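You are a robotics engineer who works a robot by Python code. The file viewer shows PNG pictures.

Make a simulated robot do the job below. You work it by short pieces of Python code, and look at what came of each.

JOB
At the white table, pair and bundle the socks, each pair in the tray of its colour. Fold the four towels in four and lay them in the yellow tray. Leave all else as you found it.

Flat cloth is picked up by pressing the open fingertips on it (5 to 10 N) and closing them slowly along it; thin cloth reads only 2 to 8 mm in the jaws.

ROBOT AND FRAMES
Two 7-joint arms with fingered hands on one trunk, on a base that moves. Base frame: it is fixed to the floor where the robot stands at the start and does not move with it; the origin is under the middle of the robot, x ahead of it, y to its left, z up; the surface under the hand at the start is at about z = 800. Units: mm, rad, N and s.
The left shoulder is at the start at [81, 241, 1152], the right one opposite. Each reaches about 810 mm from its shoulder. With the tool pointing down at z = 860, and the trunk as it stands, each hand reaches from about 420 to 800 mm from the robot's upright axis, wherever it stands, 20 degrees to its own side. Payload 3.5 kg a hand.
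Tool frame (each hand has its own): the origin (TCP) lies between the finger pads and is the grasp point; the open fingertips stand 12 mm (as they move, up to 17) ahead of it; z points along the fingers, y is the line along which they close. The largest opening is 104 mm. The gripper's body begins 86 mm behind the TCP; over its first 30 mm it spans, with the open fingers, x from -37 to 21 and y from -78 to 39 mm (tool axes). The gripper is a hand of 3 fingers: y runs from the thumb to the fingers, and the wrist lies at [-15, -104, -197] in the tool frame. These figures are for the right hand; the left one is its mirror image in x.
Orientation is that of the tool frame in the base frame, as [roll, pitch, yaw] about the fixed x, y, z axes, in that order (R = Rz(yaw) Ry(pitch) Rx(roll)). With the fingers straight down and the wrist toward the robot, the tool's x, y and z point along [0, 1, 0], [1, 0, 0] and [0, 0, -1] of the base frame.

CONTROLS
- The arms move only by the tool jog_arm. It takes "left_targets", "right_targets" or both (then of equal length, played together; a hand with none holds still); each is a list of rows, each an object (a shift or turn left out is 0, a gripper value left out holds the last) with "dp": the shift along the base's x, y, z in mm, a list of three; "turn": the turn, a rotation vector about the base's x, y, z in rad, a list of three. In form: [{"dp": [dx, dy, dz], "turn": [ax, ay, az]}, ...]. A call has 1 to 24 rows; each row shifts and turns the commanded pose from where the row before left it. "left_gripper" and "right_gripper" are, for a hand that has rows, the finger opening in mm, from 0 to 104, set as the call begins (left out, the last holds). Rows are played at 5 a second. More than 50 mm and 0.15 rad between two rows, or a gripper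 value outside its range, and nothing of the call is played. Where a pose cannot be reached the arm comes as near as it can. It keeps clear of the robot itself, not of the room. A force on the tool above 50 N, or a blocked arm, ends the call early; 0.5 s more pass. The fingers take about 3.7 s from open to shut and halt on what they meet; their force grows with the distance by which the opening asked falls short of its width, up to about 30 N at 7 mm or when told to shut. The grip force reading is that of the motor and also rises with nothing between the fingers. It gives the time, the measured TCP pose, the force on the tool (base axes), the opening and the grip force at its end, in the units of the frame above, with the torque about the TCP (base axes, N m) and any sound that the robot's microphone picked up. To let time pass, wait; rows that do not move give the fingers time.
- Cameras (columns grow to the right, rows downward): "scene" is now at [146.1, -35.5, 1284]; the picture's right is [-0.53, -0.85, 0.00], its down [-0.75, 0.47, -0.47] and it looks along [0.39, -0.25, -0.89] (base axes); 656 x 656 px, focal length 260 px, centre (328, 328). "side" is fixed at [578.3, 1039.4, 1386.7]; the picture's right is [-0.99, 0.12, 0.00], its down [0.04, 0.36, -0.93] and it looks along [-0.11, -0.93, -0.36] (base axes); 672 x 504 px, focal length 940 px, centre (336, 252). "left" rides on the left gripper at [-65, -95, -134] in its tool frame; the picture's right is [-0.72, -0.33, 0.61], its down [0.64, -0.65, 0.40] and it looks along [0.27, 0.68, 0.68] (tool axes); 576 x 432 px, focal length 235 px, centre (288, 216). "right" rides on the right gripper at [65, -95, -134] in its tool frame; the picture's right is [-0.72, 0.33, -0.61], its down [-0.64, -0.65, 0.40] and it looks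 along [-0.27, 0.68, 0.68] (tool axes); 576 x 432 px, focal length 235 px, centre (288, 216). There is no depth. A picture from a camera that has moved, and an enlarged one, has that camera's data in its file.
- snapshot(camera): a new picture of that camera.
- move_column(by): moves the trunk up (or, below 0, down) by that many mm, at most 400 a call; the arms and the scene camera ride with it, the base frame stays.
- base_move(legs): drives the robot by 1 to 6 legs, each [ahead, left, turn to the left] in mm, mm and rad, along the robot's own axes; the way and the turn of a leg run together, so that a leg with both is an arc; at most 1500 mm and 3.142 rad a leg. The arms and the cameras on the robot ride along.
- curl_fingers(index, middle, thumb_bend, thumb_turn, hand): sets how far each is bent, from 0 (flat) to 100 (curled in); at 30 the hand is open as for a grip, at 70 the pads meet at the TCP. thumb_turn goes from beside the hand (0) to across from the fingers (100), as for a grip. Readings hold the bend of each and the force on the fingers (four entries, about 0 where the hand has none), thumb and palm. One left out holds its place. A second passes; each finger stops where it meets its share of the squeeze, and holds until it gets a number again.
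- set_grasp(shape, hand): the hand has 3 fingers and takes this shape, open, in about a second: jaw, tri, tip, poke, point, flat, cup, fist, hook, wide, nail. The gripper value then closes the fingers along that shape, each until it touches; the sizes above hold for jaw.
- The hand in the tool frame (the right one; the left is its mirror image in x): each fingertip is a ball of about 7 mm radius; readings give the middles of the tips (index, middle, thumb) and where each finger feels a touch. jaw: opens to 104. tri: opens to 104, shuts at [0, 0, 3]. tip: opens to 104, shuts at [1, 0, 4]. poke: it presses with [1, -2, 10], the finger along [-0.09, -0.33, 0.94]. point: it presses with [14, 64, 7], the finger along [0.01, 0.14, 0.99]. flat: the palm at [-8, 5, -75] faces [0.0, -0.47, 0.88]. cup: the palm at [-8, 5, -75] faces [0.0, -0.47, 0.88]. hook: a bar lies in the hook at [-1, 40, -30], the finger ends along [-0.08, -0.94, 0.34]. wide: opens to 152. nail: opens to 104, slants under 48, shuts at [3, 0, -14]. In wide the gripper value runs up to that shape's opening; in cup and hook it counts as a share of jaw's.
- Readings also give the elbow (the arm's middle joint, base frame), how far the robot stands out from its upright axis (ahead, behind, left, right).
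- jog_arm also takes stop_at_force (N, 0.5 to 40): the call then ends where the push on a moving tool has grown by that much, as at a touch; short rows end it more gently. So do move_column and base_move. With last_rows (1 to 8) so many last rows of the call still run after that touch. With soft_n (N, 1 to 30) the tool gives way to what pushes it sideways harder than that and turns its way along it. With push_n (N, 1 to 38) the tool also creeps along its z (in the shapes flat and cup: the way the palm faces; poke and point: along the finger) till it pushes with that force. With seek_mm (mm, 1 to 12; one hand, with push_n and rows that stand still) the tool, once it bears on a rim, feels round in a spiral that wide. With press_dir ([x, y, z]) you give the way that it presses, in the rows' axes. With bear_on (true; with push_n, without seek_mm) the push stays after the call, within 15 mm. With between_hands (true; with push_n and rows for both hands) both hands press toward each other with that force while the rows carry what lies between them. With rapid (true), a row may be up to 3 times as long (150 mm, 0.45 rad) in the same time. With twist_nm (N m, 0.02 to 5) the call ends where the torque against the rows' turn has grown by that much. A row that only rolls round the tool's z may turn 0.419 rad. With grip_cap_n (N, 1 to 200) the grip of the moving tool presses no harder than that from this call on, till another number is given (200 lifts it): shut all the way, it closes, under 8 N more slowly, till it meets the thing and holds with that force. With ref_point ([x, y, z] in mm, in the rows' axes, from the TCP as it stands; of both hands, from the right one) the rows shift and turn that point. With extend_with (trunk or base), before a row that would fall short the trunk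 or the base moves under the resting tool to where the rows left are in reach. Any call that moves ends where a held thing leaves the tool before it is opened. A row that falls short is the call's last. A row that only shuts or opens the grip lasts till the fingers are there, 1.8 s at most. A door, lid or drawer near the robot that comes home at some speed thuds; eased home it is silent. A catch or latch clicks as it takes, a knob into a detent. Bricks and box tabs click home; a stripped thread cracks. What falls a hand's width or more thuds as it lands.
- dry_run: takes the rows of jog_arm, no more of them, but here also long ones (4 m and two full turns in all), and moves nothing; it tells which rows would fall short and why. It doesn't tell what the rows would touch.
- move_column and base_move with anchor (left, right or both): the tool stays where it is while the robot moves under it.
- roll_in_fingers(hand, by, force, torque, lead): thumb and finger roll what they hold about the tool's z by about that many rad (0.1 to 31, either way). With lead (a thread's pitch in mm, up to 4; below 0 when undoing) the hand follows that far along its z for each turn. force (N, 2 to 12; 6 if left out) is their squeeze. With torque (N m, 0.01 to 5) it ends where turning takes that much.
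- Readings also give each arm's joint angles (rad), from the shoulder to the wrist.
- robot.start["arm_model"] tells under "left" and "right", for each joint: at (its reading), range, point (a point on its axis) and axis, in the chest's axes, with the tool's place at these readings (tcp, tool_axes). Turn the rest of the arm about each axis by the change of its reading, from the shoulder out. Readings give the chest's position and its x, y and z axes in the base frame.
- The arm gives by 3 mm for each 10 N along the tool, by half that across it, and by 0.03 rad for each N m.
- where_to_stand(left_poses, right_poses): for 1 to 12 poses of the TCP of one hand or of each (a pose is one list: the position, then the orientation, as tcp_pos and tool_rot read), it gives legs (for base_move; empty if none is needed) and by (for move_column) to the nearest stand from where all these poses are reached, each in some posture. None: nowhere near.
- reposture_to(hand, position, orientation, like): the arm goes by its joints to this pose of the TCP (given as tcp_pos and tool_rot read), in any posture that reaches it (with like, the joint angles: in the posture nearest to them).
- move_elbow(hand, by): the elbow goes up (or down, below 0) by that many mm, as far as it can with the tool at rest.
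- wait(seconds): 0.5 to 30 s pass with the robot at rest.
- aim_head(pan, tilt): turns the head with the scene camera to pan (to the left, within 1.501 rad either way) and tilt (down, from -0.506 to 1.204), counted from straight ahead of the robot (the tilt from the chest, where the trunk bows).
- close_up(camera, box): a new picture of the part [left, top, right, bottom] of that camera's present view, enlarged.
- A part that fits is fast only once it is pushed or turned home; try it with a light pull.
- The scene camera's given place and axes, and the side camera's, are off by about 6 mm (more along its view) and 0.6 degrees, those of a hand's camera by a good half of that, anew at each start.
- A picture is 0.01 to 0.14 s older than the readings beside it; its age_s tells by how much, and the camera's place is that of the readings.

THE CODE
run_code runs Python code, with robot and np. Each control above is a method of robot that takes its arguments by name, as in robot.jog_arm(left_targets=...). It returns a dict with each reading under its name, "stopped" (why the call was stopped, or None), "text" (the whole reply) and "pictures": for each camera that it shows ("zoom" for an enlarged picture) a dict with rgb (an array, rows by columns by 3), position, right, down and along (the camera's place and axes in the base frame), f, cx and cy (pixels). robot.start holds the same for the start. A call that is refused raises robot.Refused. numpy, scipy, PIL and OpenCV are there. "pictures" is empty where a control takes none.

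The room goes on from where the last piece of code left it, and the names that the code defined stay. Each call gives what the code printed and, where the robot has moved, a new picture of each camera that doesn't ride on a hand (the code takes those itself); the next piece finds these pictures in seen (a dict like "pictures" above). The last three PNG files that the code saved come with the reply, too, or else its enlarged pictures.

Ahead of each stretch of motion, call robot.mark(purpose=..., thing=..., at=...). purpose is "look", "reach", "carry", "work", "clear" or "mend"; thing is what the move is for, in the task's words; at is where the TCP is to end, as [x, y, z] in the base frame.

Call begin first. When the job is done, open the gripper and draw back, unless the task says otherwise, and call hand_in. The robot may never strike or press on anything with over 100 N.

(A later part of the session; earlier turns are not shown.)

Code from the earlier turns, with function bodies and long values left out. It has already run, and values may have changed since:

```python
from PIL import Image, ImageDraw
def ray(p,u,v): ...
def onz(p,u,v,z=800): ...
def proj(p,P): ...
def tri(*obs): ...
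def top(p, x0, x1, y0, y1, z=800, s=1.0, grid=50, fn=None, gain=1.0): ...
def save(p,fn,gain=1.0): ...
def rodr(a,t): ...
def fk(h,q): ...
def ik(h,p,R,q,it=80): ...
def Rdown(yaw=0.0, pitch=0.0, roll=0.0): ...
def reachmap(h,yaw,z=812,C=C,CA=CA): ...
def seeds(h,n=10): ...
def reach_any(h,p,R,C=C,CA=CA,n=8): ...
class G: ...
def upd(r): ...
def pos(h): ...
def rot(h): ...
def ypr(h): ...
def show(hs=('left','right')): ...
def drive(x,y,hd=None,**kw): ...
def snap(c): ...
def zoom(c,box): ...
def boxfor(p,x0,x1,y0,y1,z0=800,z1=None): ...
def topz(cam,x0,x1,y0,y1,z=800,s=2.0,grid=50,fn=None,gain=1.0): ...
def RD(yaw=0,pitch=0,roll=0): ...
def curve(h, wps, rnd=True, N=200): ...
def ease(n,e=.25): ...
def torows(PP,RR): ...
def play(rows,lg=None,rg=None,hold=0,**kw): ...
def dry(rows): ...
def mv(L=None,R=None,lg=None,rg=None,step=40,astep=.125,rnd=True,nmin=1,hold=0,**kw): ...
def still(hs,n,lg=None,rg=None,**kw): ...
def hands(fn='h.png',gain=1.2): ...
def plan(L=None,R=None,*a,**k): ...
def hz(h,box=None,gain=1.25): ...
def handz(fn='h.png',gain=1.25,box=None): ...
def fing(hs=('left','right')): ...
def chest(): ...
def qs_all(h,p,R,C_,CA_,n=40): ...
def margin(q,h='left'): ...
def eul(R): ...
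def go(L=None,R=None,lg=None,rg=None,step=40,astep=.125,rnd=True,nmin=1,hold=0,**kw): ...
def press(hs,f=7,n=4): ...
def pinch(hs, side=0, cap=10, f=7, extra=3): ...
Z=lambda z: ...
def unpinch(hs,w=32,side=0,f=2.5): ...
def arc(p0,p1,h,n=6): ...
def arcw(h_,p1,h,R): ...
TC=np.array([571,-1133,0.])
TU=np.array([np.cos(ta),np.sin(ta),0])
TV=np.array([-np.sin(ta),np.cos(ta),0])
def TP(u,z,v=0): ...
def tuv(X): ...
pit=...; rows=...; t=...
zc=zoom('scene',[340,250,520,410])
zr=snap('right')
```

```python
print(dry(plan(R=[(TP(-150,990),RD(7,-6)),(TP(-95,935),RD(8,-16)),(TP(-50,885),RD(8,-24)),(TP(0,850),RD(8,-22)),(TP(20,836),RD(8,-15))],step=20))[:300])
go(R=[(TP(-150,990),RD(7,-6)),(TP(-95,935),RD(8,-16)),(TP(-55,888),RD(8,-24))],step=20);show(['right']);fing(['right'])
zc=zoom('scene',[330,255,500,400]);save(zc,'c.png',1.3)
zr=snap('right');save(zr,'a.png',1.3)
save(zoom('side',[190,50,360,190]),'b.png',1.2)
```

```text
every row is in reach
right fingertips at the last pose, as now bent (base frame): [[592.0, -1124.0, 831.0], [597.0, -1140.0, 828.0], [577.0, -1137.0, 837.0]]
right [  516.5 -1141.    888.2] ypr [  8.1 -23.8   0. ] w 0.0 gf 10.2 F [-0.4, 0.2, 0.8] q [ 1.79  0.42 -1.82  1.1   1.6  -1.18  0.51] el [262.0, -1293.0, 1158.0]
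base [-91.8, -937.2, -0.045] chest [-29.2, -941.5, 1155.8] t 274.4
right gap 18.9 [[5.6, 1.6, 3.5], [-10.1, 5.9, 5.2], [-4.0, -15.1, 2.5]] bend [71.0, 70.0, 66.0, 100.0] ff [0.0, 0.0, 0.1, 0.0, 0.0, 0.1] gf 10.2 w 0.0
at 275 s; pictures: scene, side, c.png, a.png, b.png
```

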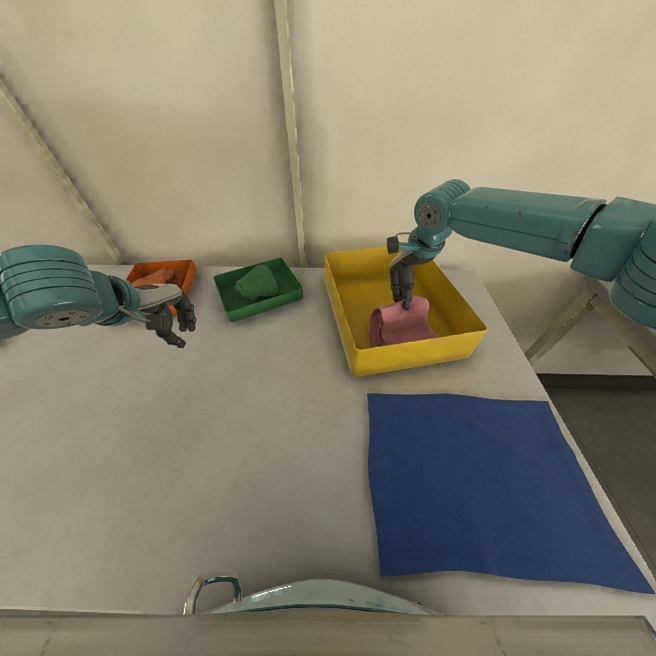

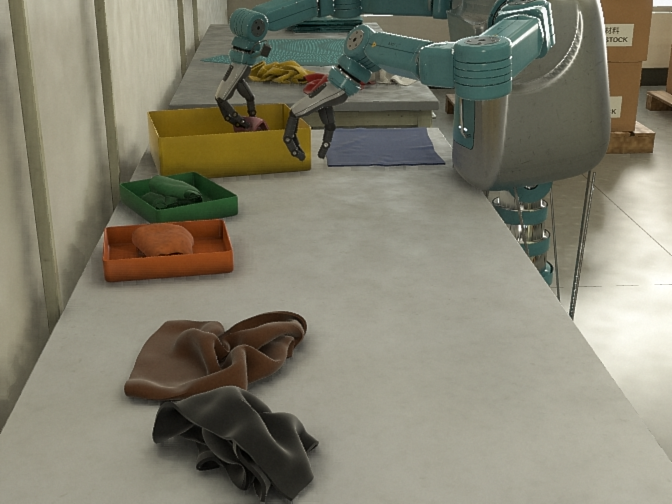

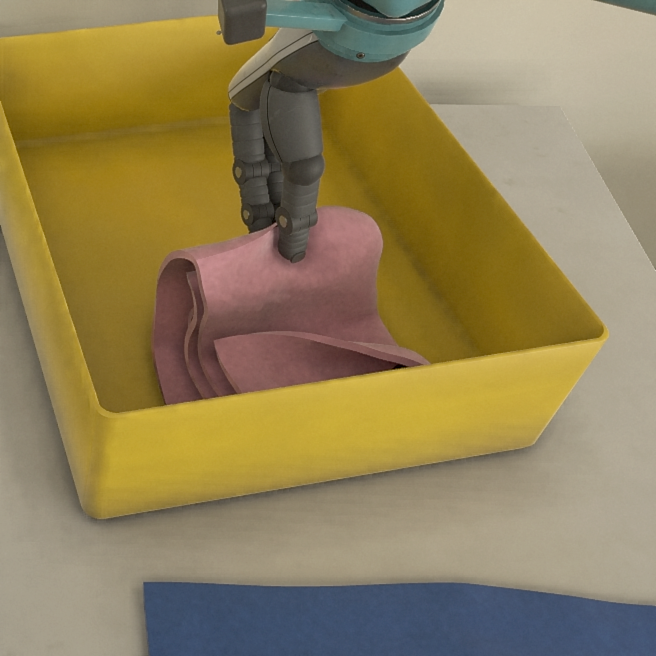

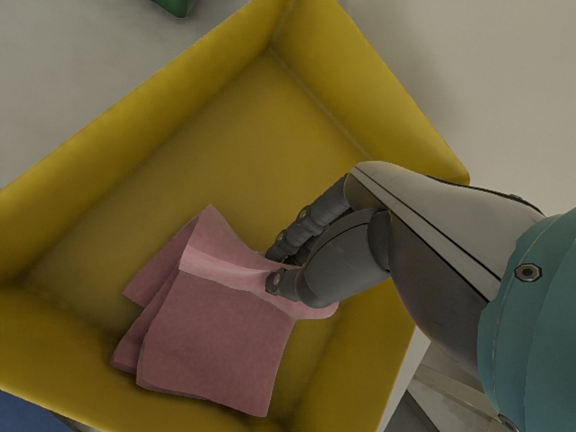

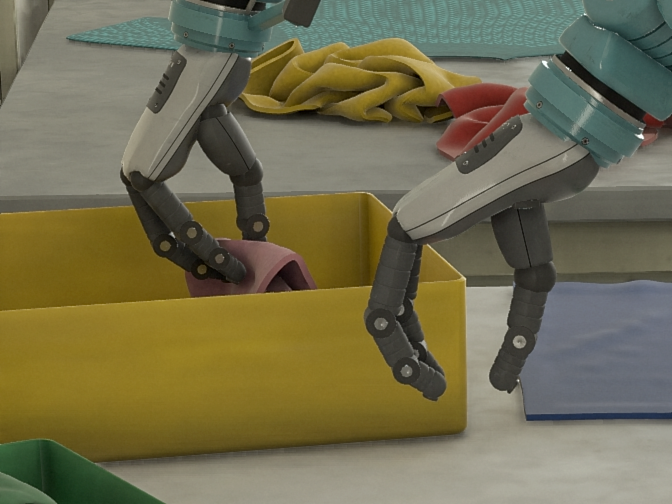

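```python
go(R=[(TP(-25,950),RD(8,-10)),(TP(40,1020),RD(8,5,4)),(TP(100,1015),RD(8,15,10))],step=22);show(['right']);fing(['right'])
zc=zoom('scene',[330,190,450,330]);save(zc,'c.png',1.3)
zr=zoom('right',[100,150,400,400]);save(zr,'a.png',1.3)
zs=zoom('side',[130,30,290,170]);save(zs,'b.png',1.2)
```

```text
right [  669.9 -1119.2  1015. ] ypr [ 7.7 14.7  9.9] w 0.0 gf 9.9 F [0.7, 0.8, -0.4] q [ 1.84  0.39 -1.71  0.91  1.44 -0.66  0.55] el [265.0, -1283.0, 1177.0]
base [-91.8, -937.2, -0.045] chest [-29.6, -941.5, 1157.2] t 278.5
right gap 19.9 [[6.5, 3.4, 3.8], [-11.1, 7.5, 6.6], [-3.5, -14.5, 3.4]] bend [70.0, 69.0, 66.0, 100.0] ff [0.0, 0.0, 0.0, 0.1, 0.1, 0.0] gf 9.9 w 0.0
at 280 s; pictures: scene, side, c.png, a.png, b.png
```

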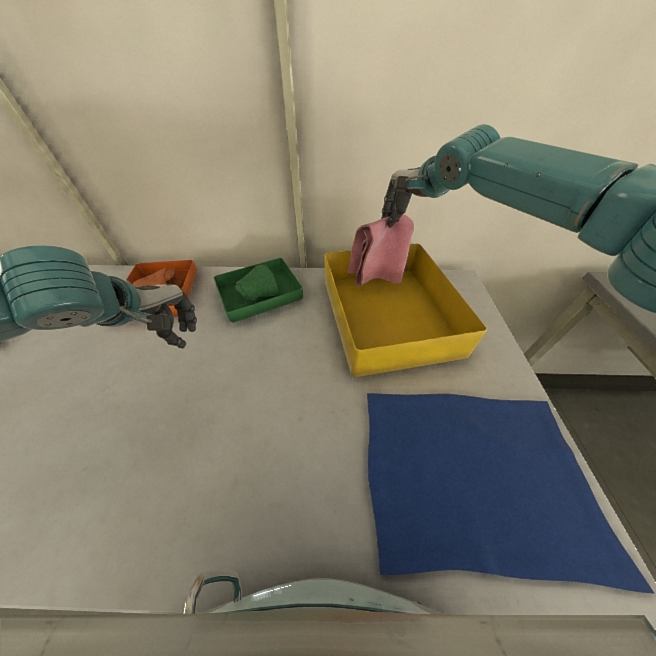

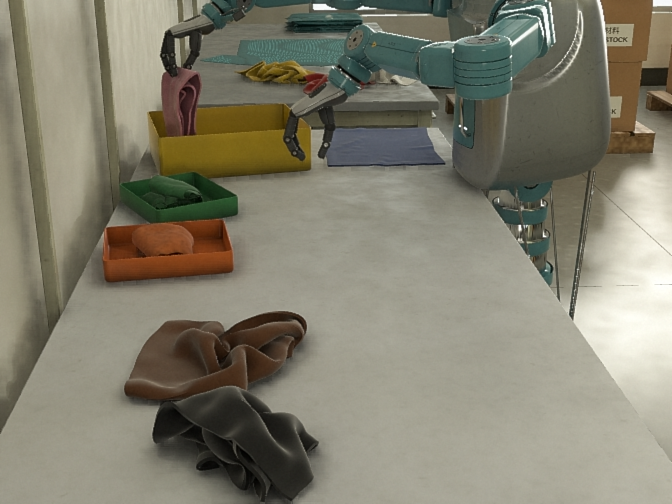

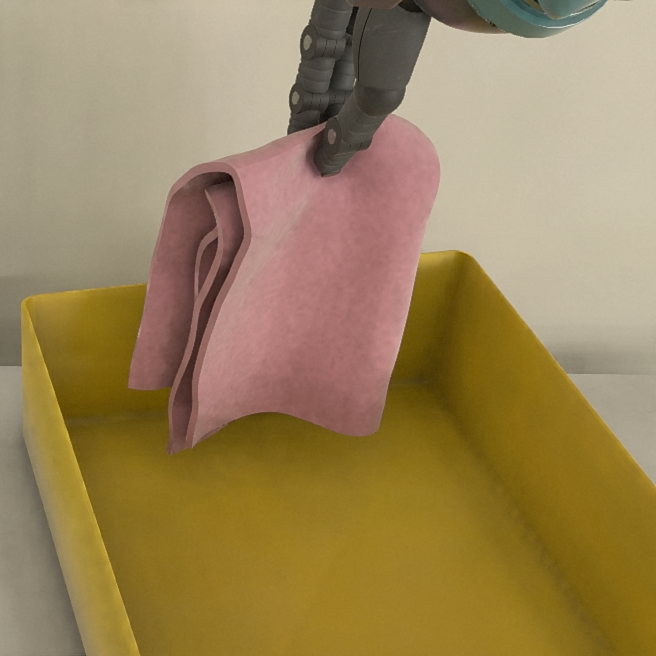

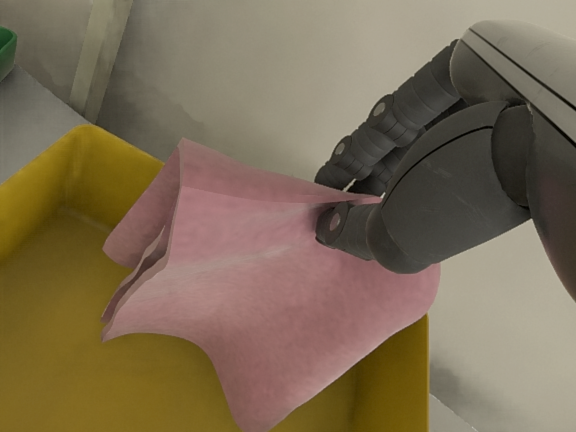

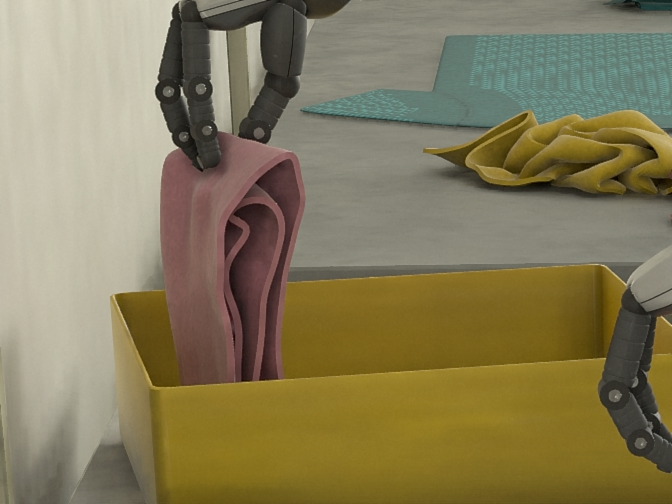

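```python
robot.mark(purpose='carry',thing='pink towel, into the yellow tray',at=TP(-52,838).tolist())
go(R=[(TP(98,982),None),(TP(72,960),RD(8,18,8)),(TP(35,938),None),(TP(-5,905),RD(8,20,3))],step=14);show(['right']);fing(['right'])
zc=zoom('scene',[325,230,475,370]);save(zc,'c.png',1.3)
zr=snap('right');save(zr,'a.png',1.3)
zs=zoom('side',[140,60,320,190]);save(zs,'b.png',1.2)
```

```text
right [  566.1 -1133.4   904.4] ypr [ 8.1 20.   3.3] w 0.0 gf 10.5 F [0.1, 1.4, -0.6] q [ 1.65  0.72 -1.78  1.64  0.5  -0.72  1.36] el [215.0, -1372.0, 1126.0]
base [-91.8, -937.2, -0.045] chest [-29.8, -941.5, 1157.4] t 283.8
right gap 18.4 [[6.5, 3.4, 3.8], [-11.1, 7.5, 6.6], [-4.4, -12.9, 2.2]] bend [70.0, 69.0, 66.0, 100.0] ff [0.0, 0.0, 0.0, 0.0, 0.0, 0.0] gf 10.5 w 0.0
at 284 s; pictures: scene, side, c.png, a.png, b.png
```

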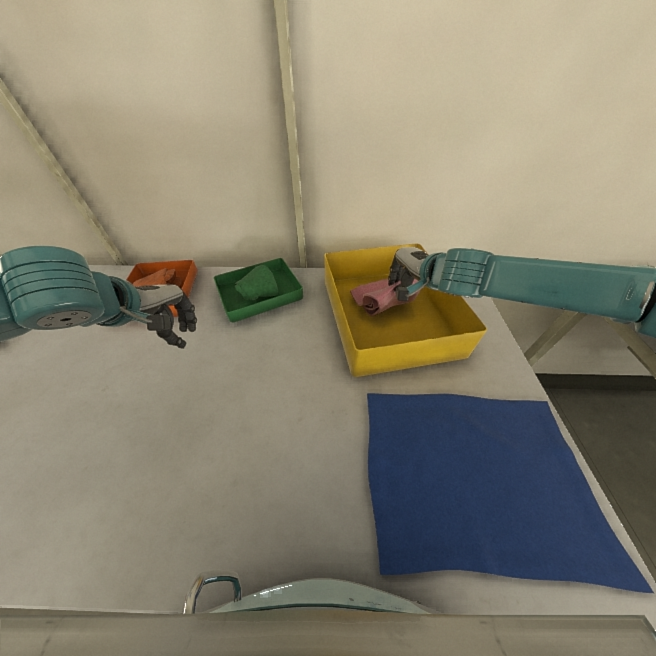

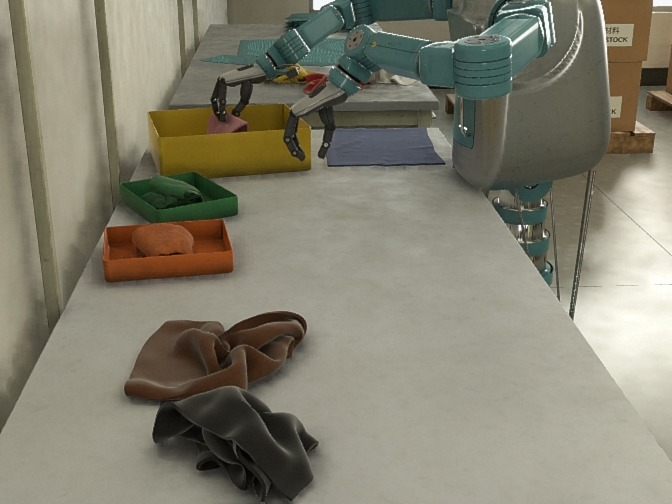

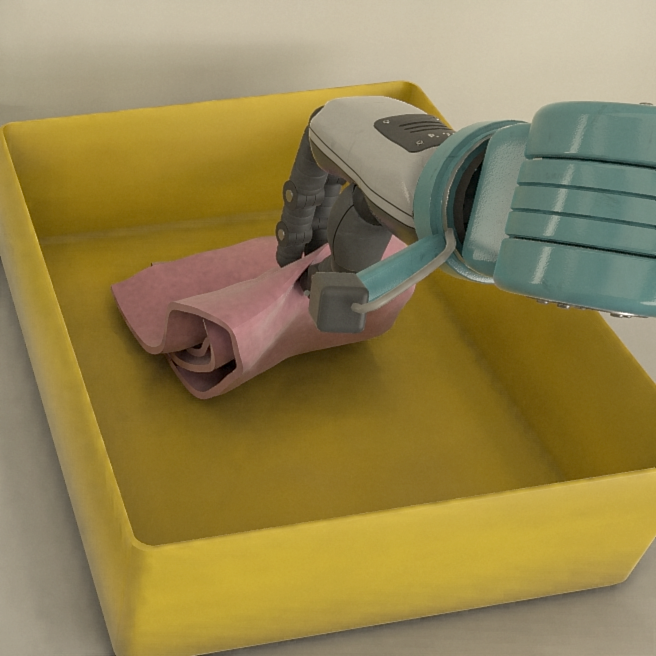

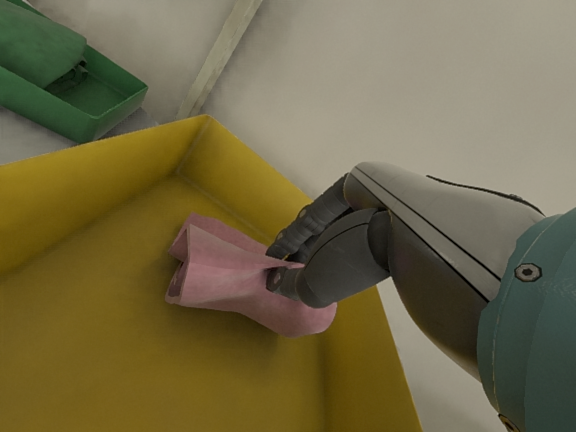

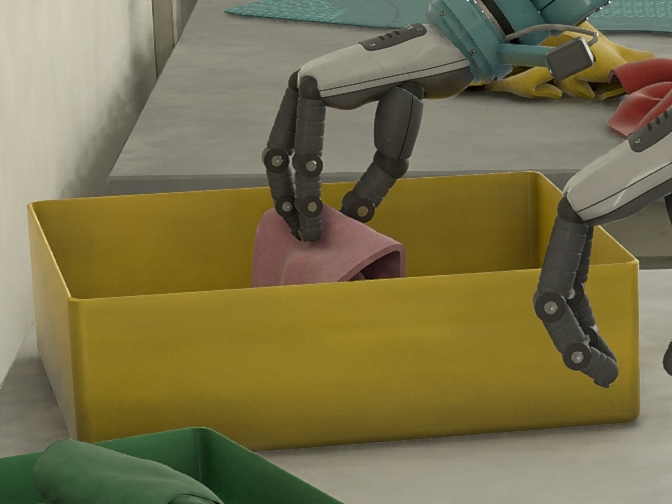

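```python
go(R=[(TP(-35,872),None),(TP(-54,838),RD(8,15,0))],step=14);show(['right']);fing(['right'])
zc=zoom('scene',[325,240,475,370]);save(zc,'c.png',1.3)
zr=snap('right');save(zr,'a.png',1.3)
```

```text
right [  517.5 -1140.7   838.8] ypr [ 8. 15.  0.] w 0.0 gf 9.7 F [0.3, 1.2, 0.6] q [ 1.55  0.76 -1.82  1.74  0.39 -0.8   1.41] el [204.0, -1380.0, 1102.0]
base [-91.8, -937.2, -0.045] chest [-29.8, -941.5, 1157.5] t 286.2
right gap 18.9 [[6.5, 3.4, 3.8], [-10.6, 6.2, 4.9], [-3.2, -14.1, 2.7]] bend [70.0, 69.0, 66.0, 100.0] ff [0.2, 0.0, 0.0, 0.0, 0.0, 0.0] gf 9.7 w 0.0
at 286 s; pictures: scene, side, c.png, a.png
```

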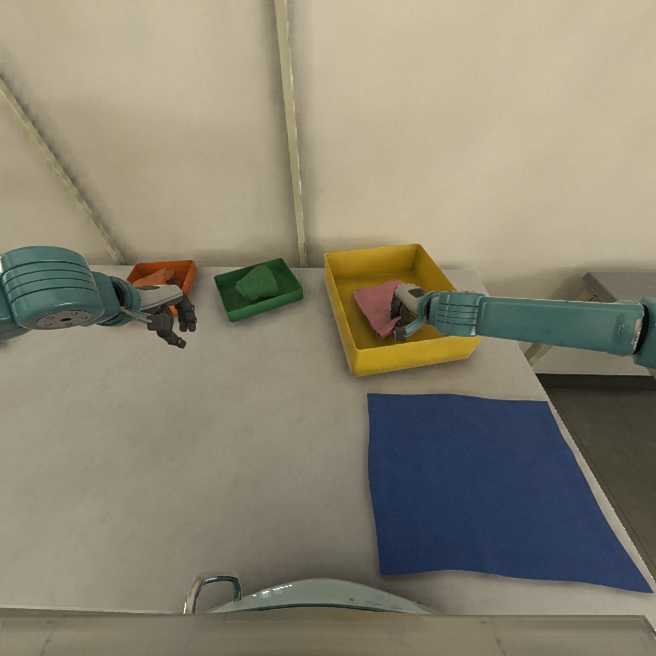

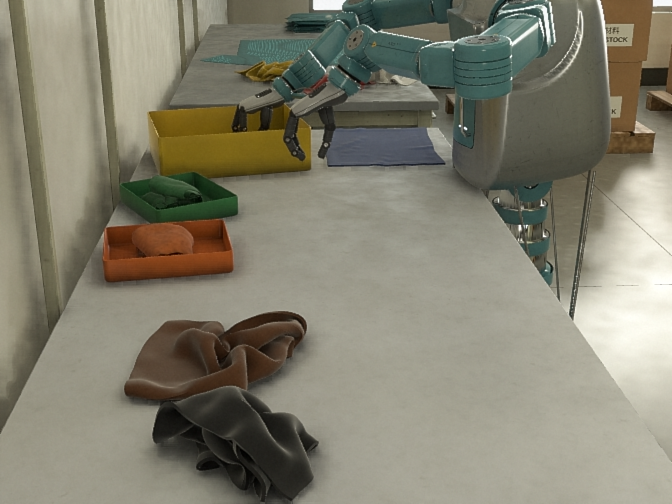

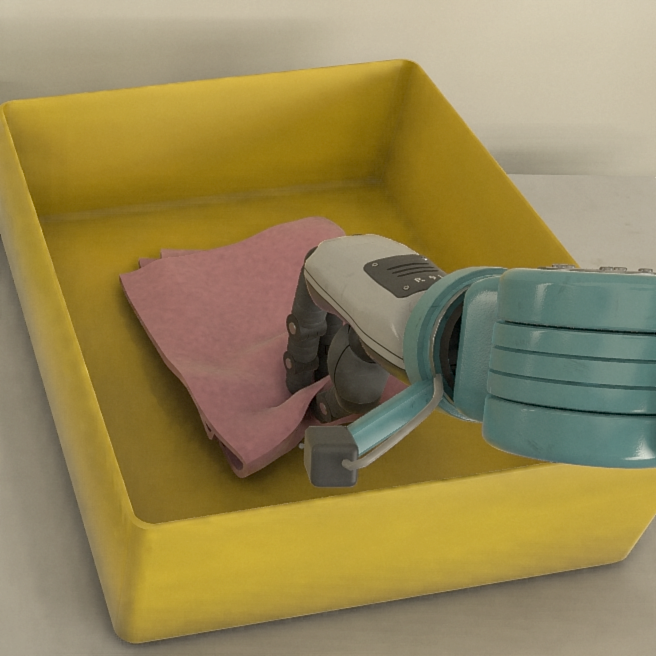

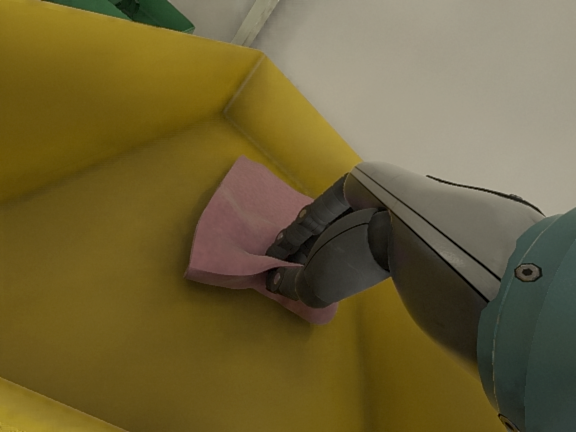

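```python
robot.mark(purpose='clear',thing='pink towel',at=TP(-80,960).tolist())
play(plan(R=[(TP(-74,846),RD(8,6))],step=5,nmin=7),rg=40)
go(R=[(TP(-84,880),RD(8,3)),(TP(-90,950),None),(TP(-140,975,-40),RD(0,0))],step=24);show(['right'])
zc=zoom('scene',[325,240,475,370]);save(zc,'c.png',1.3)
zr=snap('right');save(zr,'a.png',1.3)
top(zr,400,760,-1300,-960,z=820,s=2,gain=1.3,fn='b.png');
```

```text
right [  438.4 -1193.3   974.5] ypr [0.  0.2 0. ] w 40.0 gf 0.1 F [0.2, 0.3, -0.4] q [ 1.98  0.98 -1.8   2.03  1.09 -1.16  1.14] el [157.0, -1425.0, 1192.0]
base [-91.8, -937.2, -0.045] chest [-29.6, -941.5, 1157.1] t 290.5
at 290 s; pictures: scene, side, c.png, a.png, b.png
```

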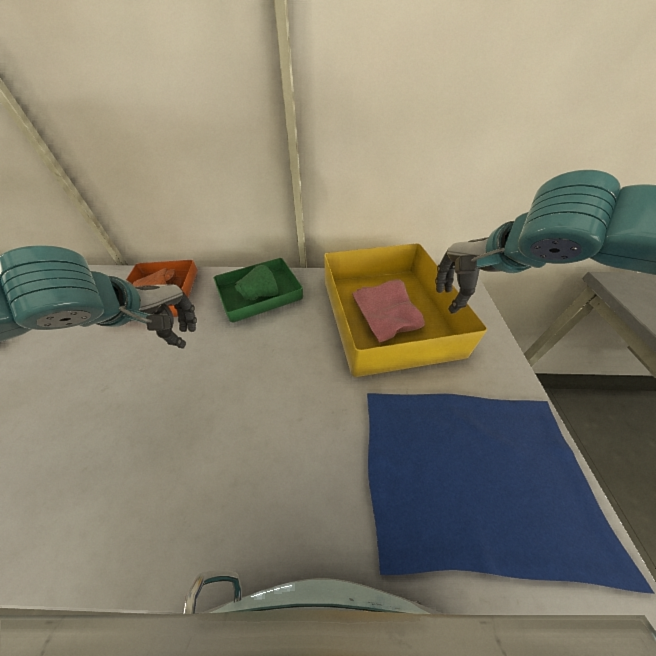

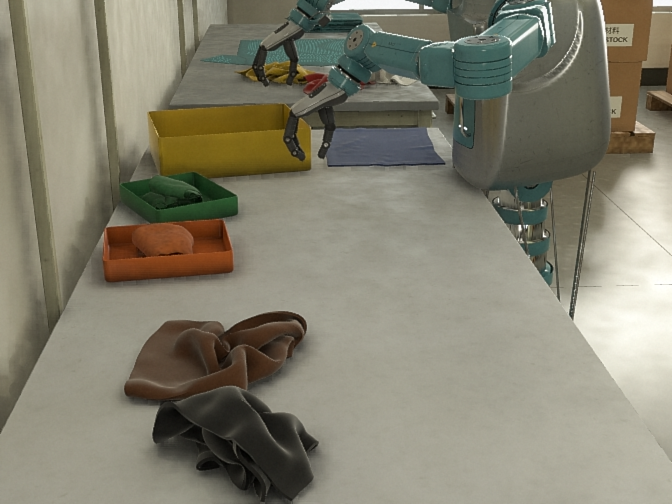

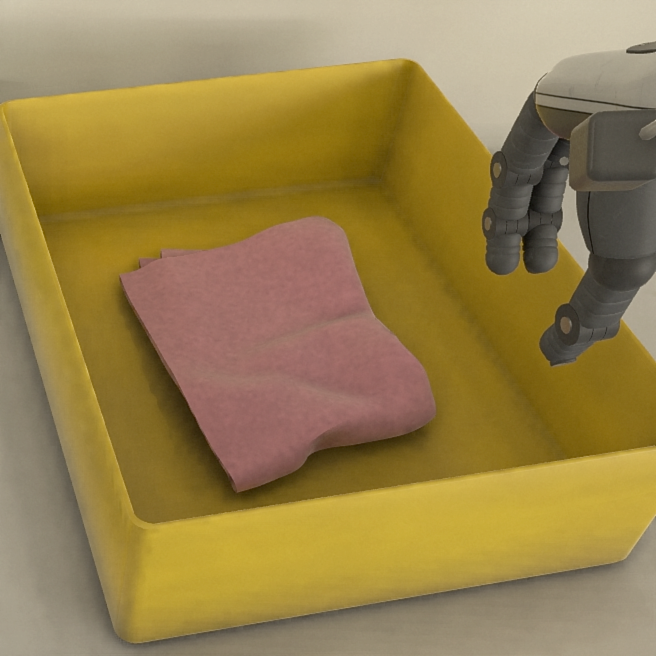

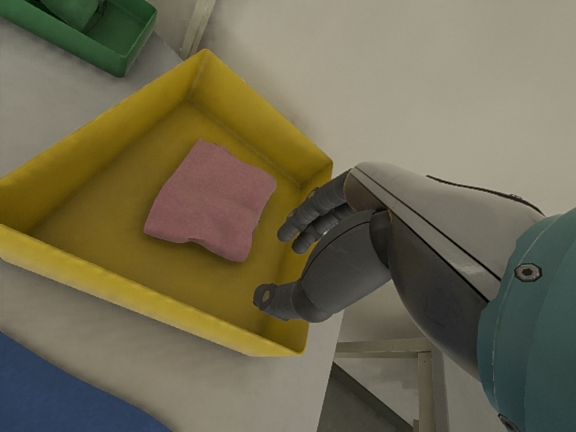

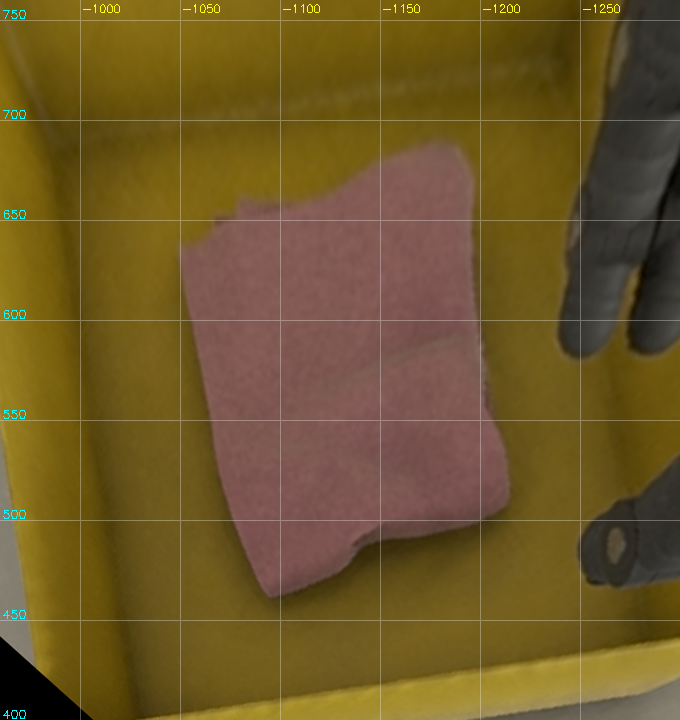

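```python
zc=zoom('scene',[345,272,435,345]);save(zc,'c.png',1.3)
zr=zoom('right',[135,125,295,270]);save(zr,'a.png',1.4)
zl=snap('left');save(zl,'b.png',1.2)
```

```text
at 290 s; pictures: c.png, a.png, b.png
```

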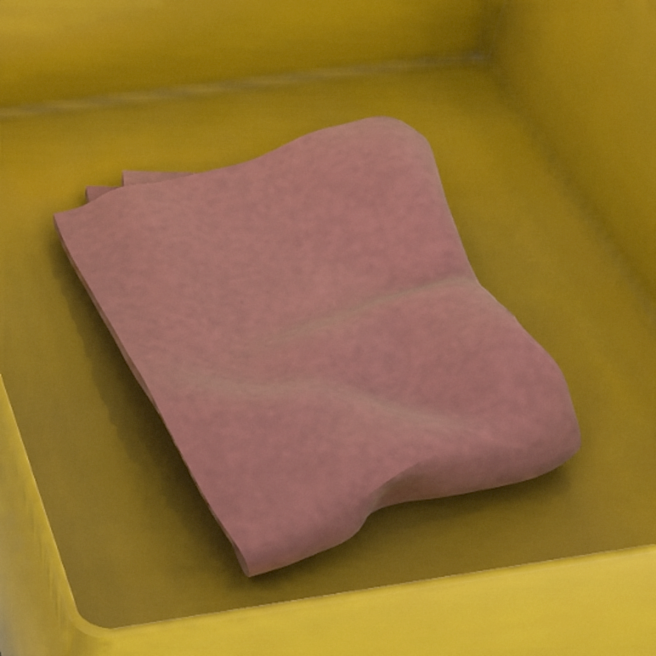

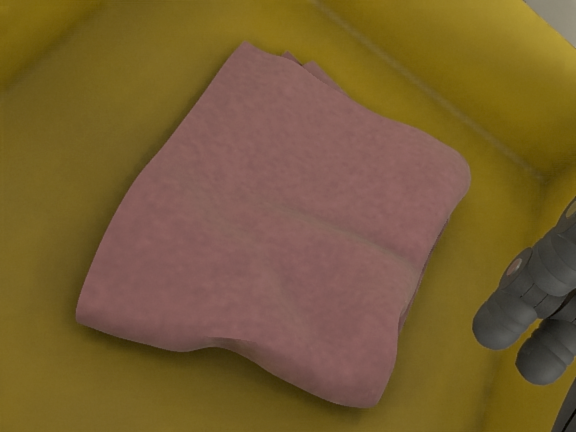

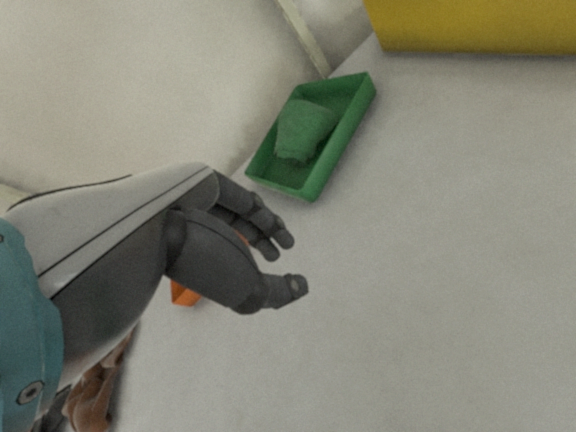

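```python
for a,b in (((54,214),(245,42)),((86,188),(287,51)),((124,171),(311,61)),((249,575),(78,318)),((395,120),(467,170))):
    X,e=tri((zc,*a),(zr,*b));print(X.round(),e,tuv(X))
q=topz('scene',-20,420,-1450,-980,z=803,s=1.8,fn='a.png',gain=1.3)
```

```text
[  662. -1043.   794.] [1.0, 1.0] [104.  76. 794.]
[  689. -1059.   786.] [0.4, 0.4] [127.  56. 786.]
[  688. -1074.   795.] [0.8, 0.8] [124.  41. 795.]
[  474. -1090.   794.] [1.2, 1.2] [-90.  56. 794.]
[  714. -1194.   795.] [2.1, 2.1] [133. -81. 795.]
at 290 s; pictures: a.png
```

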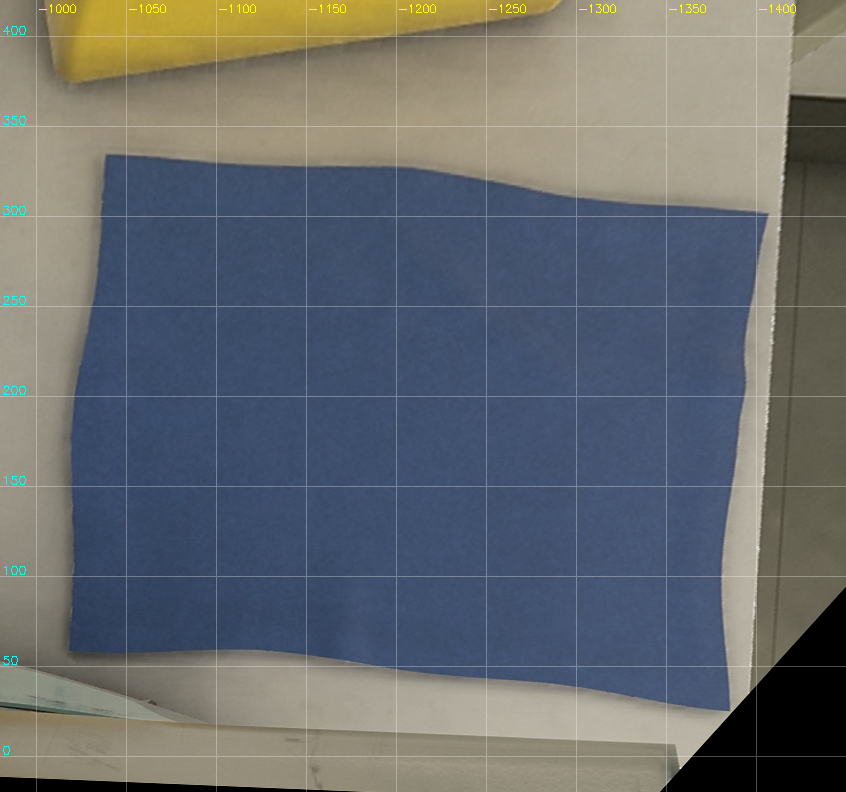

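```python
robot.mark(purpose='reach',thing='blue towel (far corners)',at=[318,-1066,813])
drive(-378,-1168,-0.087);show()
q=topz('scene',-20,420,-1450,-980,z=803,s=1.8,fn='b.png',gain=1.3)
```

```text
left [ 132.4 -950.5  925.4] ypr [-4.9 -0.1 -0.1] w 24.2 gf 0.1 F [0.0, 0.0, -0.2] q [ 1.53  1.16 -1.44  2.23  0.88 -1.28  1.16] el [-108.0, -683.0, 1126.0]
right [  138.  -1445.4   974.7] ypr [-2.8  0.2  0. ] w 40.0 gf 0.1 F [-0.1, -0.3, -0.4] q [ 1.98  0.98 -1.8   2.03  1.09 -1.16  1.14] el [-154.0, -1663.0, 1192.0]
base [-378.0, -1164.8, -0.09] chest [-317.1, -1171.3, 1157.1] t 293.1
at 293 s; pictures: scene, side, b.png
```

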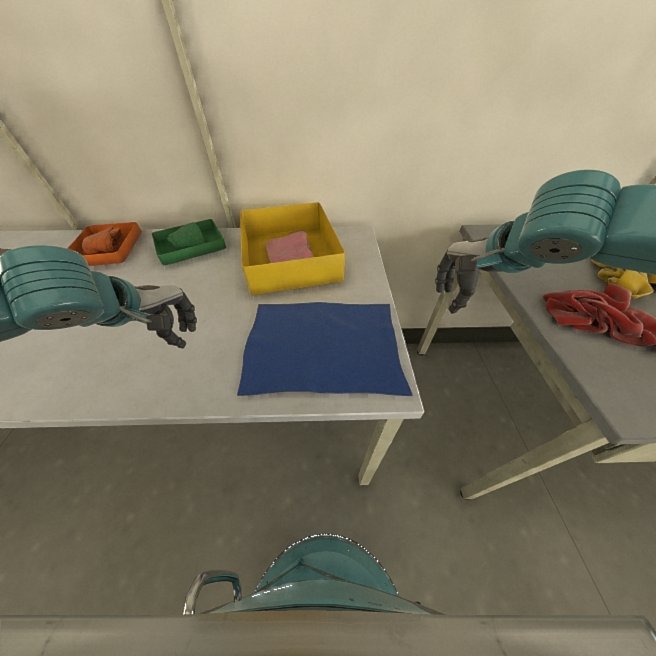

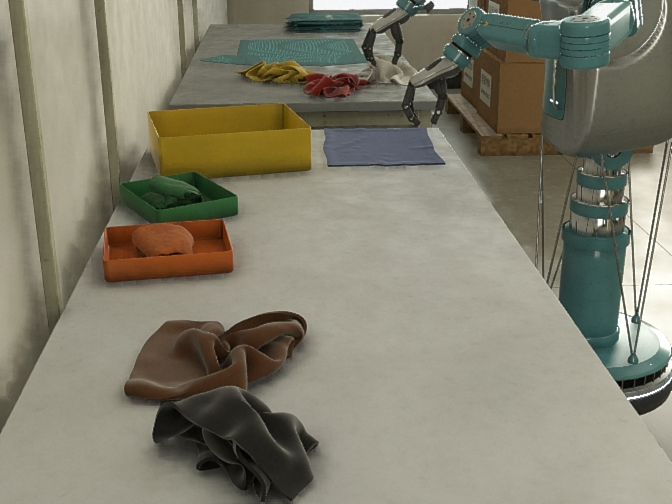

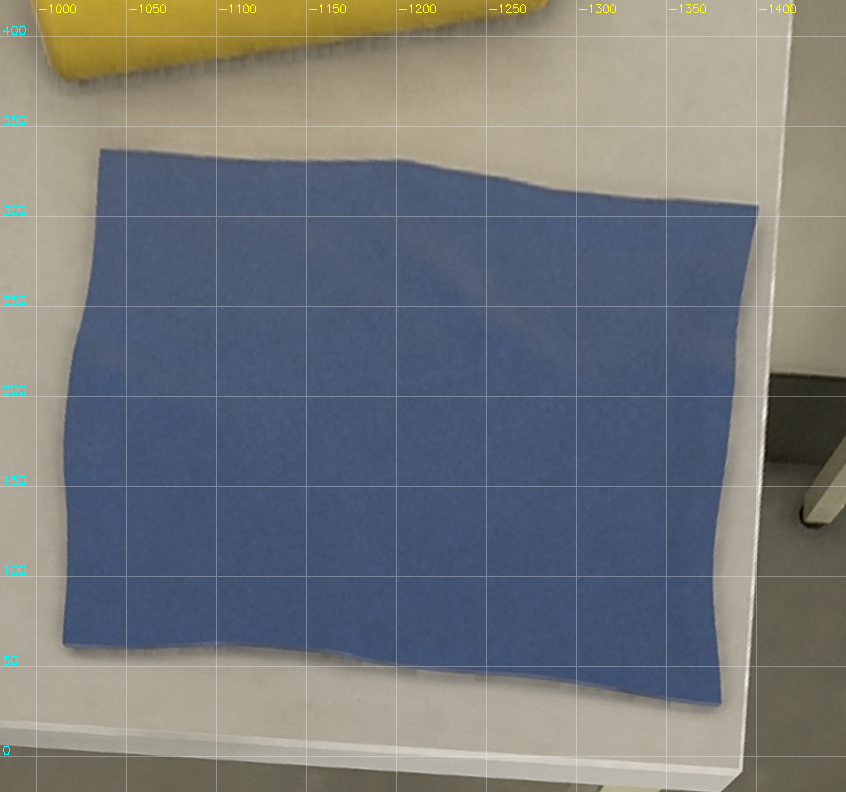

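```python
go(L=[([290,-1050,880],None),([318,-1060,832],RD(-5,0))],R=[([270,-1392,890],None),([292,-1386,832],RD(-5,-2))],lg=36,rg=36,step=32);show()
a=top(snap('left'),270,410,-1130,-990,z=803,s=4,grid=10,gain=1.3);b=top(snap('right'),230,370,-1450,-1310,z=803,s=4,grid=10,gain=1.4)
Image.fromarray(np.hstack([a,b])).save('a.png')
save(zoom('side',[280,90,400,180]),'b.png',1.2)
```

```text
left [  317.3 -1060.    832.1] ypr [-4.9 -0.2 -0.1] w 36.8 gf 0.0 F [0.3, 0.3, 0.1] q [ 1.44  0.44 -1.48  1.16  0.84 -0.98  0.91] el [6.0, -856.0, 1074.0]
right [  291.2 -1385.9   831.6] ypr [-4.8 -2.  -0.1] w 37.5 gf 0.1 F [-0.5, 0.6, 0.6] q [ 1.62  0.38 -1.81  1.08  1.09 -0.85  0.96] el [-41.0, -1524.0, 1113.0]
base [-378.3, -1165.0, -0.09] chest [-317.6, -1171.2, 1157.5] t 295.6
at 296 s; pictures: scene, side, a.png, b.png
```

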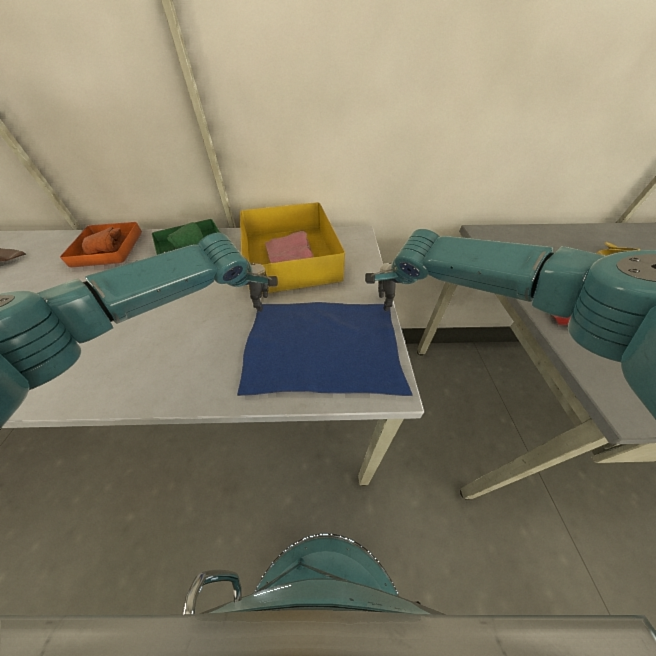

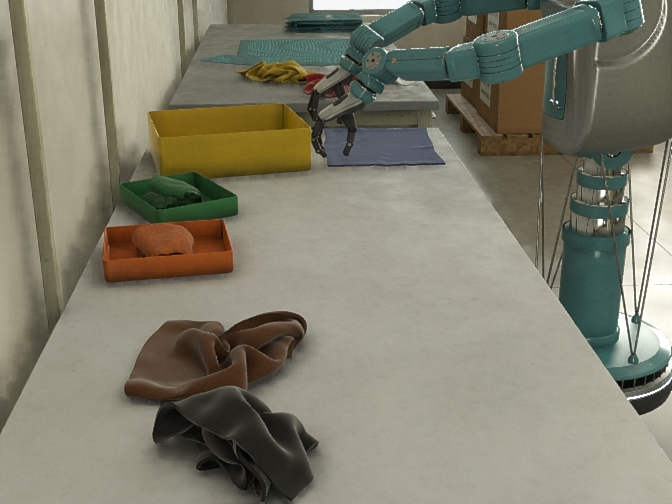

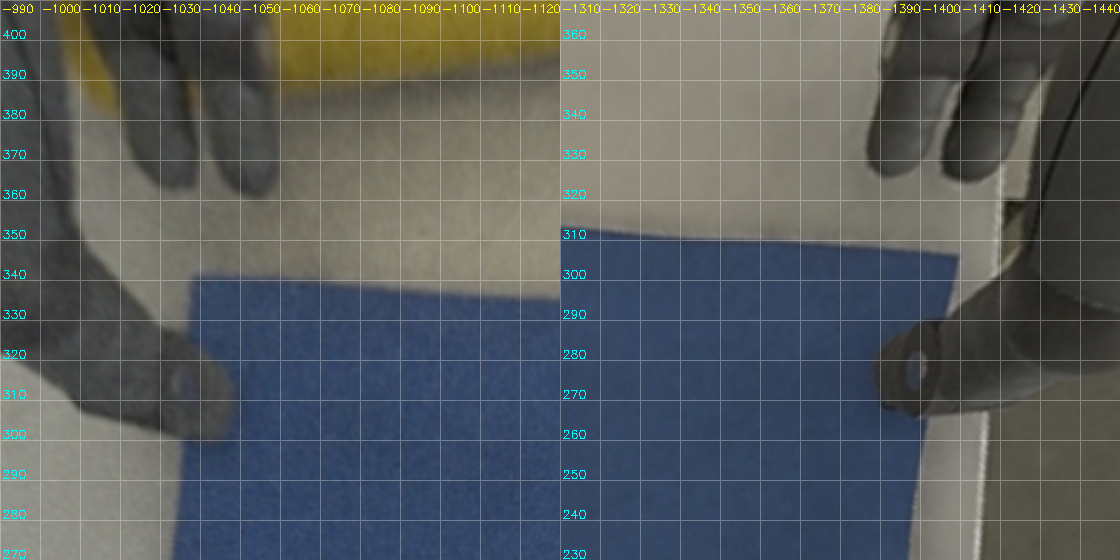

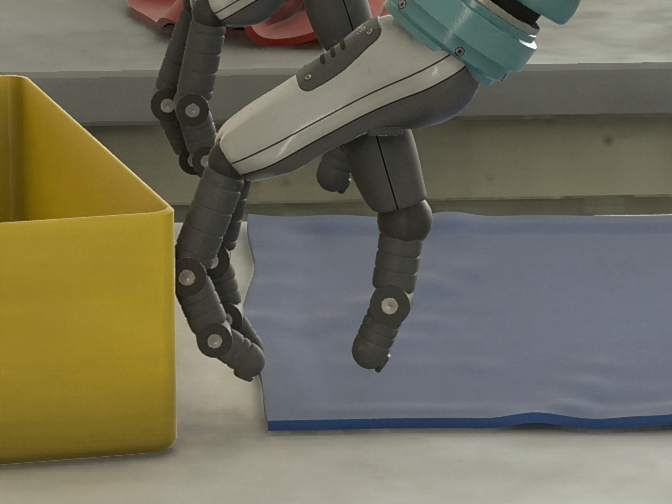

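```python
go(L=[320,-1060,817],R=[291,-1386,817],step=12)
press(['left','right']);show()
pinch(['left','right'],side=-1,cap=8);show();fing()
handz(gain=1.4)
```

```text
left [  319.8 -1060.    812.6] ypr [-4.9 -0.2 -0.2] w 38.0 gf 0.1 F [-0.1, 0.6, 6.3] q [ 1.41  0.41 -1.48  1.09  0.83 -0.94  0.9 ] el [5.0, -864.0, 1064.0]
right [  291.9 -1385.6   813.5] ypr [-4.8 -2.   0. ] w 36.1 gf 0.0 F [0.1, 0.1, 6.8] q [ 1.58  0.36 -1.81  1.03  1.08 -0.82  0.96] el [-40.0, -1517.0, 1102.0]
base [-378.3, -1165.0, -0.09] chest [-318.5, -1171.1, 1157.6] t 297.9
left [  304.6 -1059.6   813.7] ypr [-4.9  0.2 -0.3] w 0.0 gf 8.5 F [2.6, -0.5, 7.9] q [ 1.4   0.46 -1.48  1.21  0.78 -0.97  0.96] el [-0.0, -849.0, 1062.0]
right [  275.  -1383.8   814.9] ypr [-4.8 -1.8  0.1] w 0.0 gf 8.0 F [-1.1, 1.2, 7.5] q [ 1.59  0.41 -1.81  1.16  1.01 -0.85  1.05] el [-46.0, -1533.0, 1105.0]
base [-378.3, -1165.0, -0.09] chest [-318.8, -1171.1, 1157.6] t 300.3
left gap 16.9 [[-7.0, 4.6, 4.0], [11.2, 4.7, 4.7], [0.4, -12.2, 4.3]] bend [68.0, 70.0, 70.0, 100.0] ff [0.0, 0.0, 0.1, 0.1, 0.0, 0.0] gf 8.5 w 0.0
right gap 7.1 [[7.4, 1.5, 3.6], [-11.5, 0.2, 4.1], [-1.2, -6.3, 3.6]] bend [71.0, 72.0, 70.0, 100.0] ff [0.1, 0.1, 0.0, 0.1, 0.0, 0.0] gf 8.0 w 0.0
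at 300 s; pictures: scene, side, h.png
```

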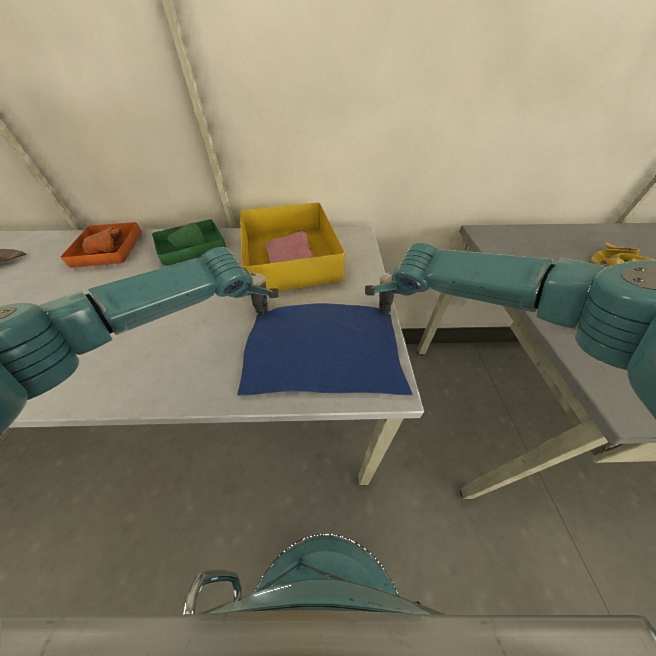

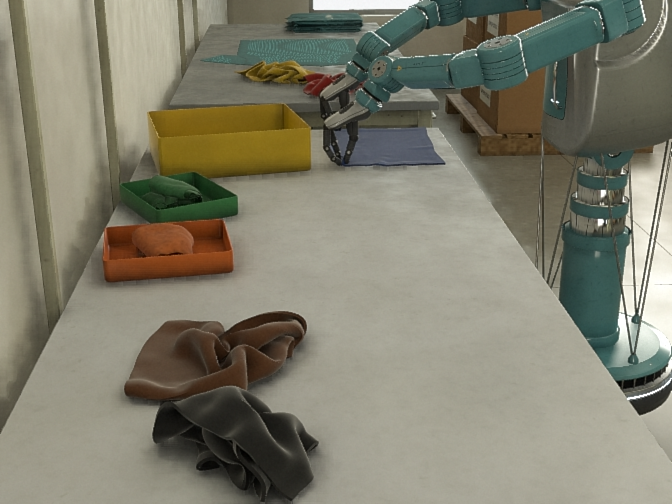

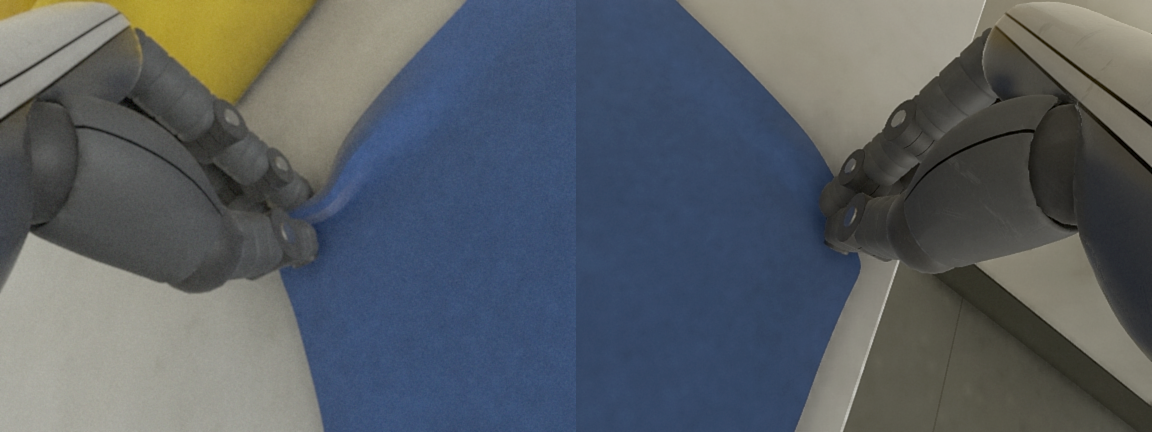

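```python
save(zoom('right',[215,225,335,315]),'a.png',1.6)
save(zoom('scene',[350,275,430,345]),'b.png',1.5)
```

```text
at 300 s; pictures: a.png, b.png
```

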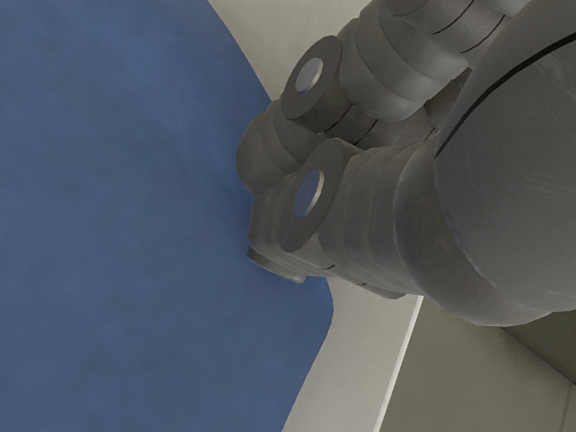

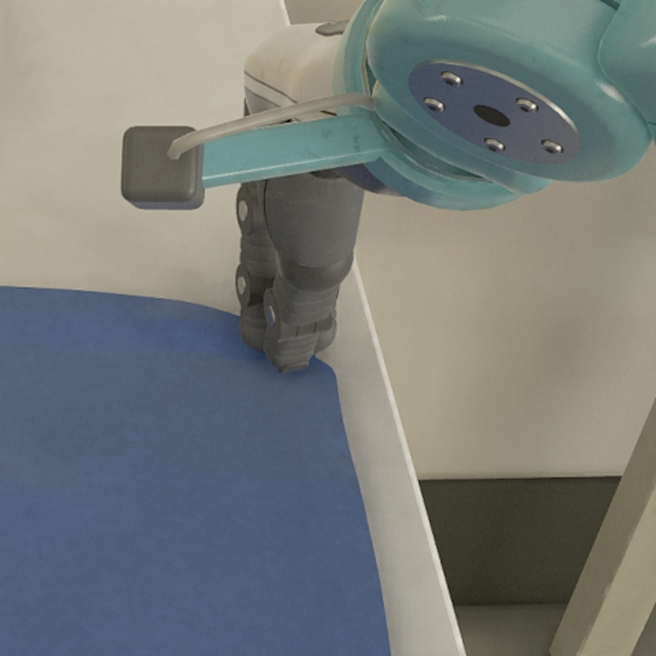

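```python
robot.mark(purpose='mend',thing='blue towel (far right corner)',at=[280,-1386,813])
unpinch(['right'],40,-1,f=2.5)
go(R=[285,-1386,836],step=12);show()
top(snap('right'),210,350,-1450,-1310,z=803,s=4,grid=10,gain=1.5,fn='a.png')
save(zoom('scene',[350,275,430,345]),'b.png',1.5)
```

```text
left [  304.7 -1059.5   813.6] ypr [-4.9  0.  -0.2] w 0.0 gf 8.3 F [1.2, -0.1, 8.3] q [ 1.4   0.46 -1.48  1.21  0.78 -0.98  0.96] el [-0.0, -849.0, 1062.0]
right [  285.1 -1386.2   833.7] ypr [-4.8 -1.9 -0.1] w 39.3 gf 0.1 F [0.3, 0.4, 0.4] q [ 1.62  0.4  -1.78  1.13  1.05 -0.88  0.98] el [-44.0, -1531.0, 1112.0]
base [-378.3, -1165.0, -0.09] chest [-318.1, -1171.3, 1157.5] t 303.8
at 304 s; pictures: scene, side, a.png, b.png
```

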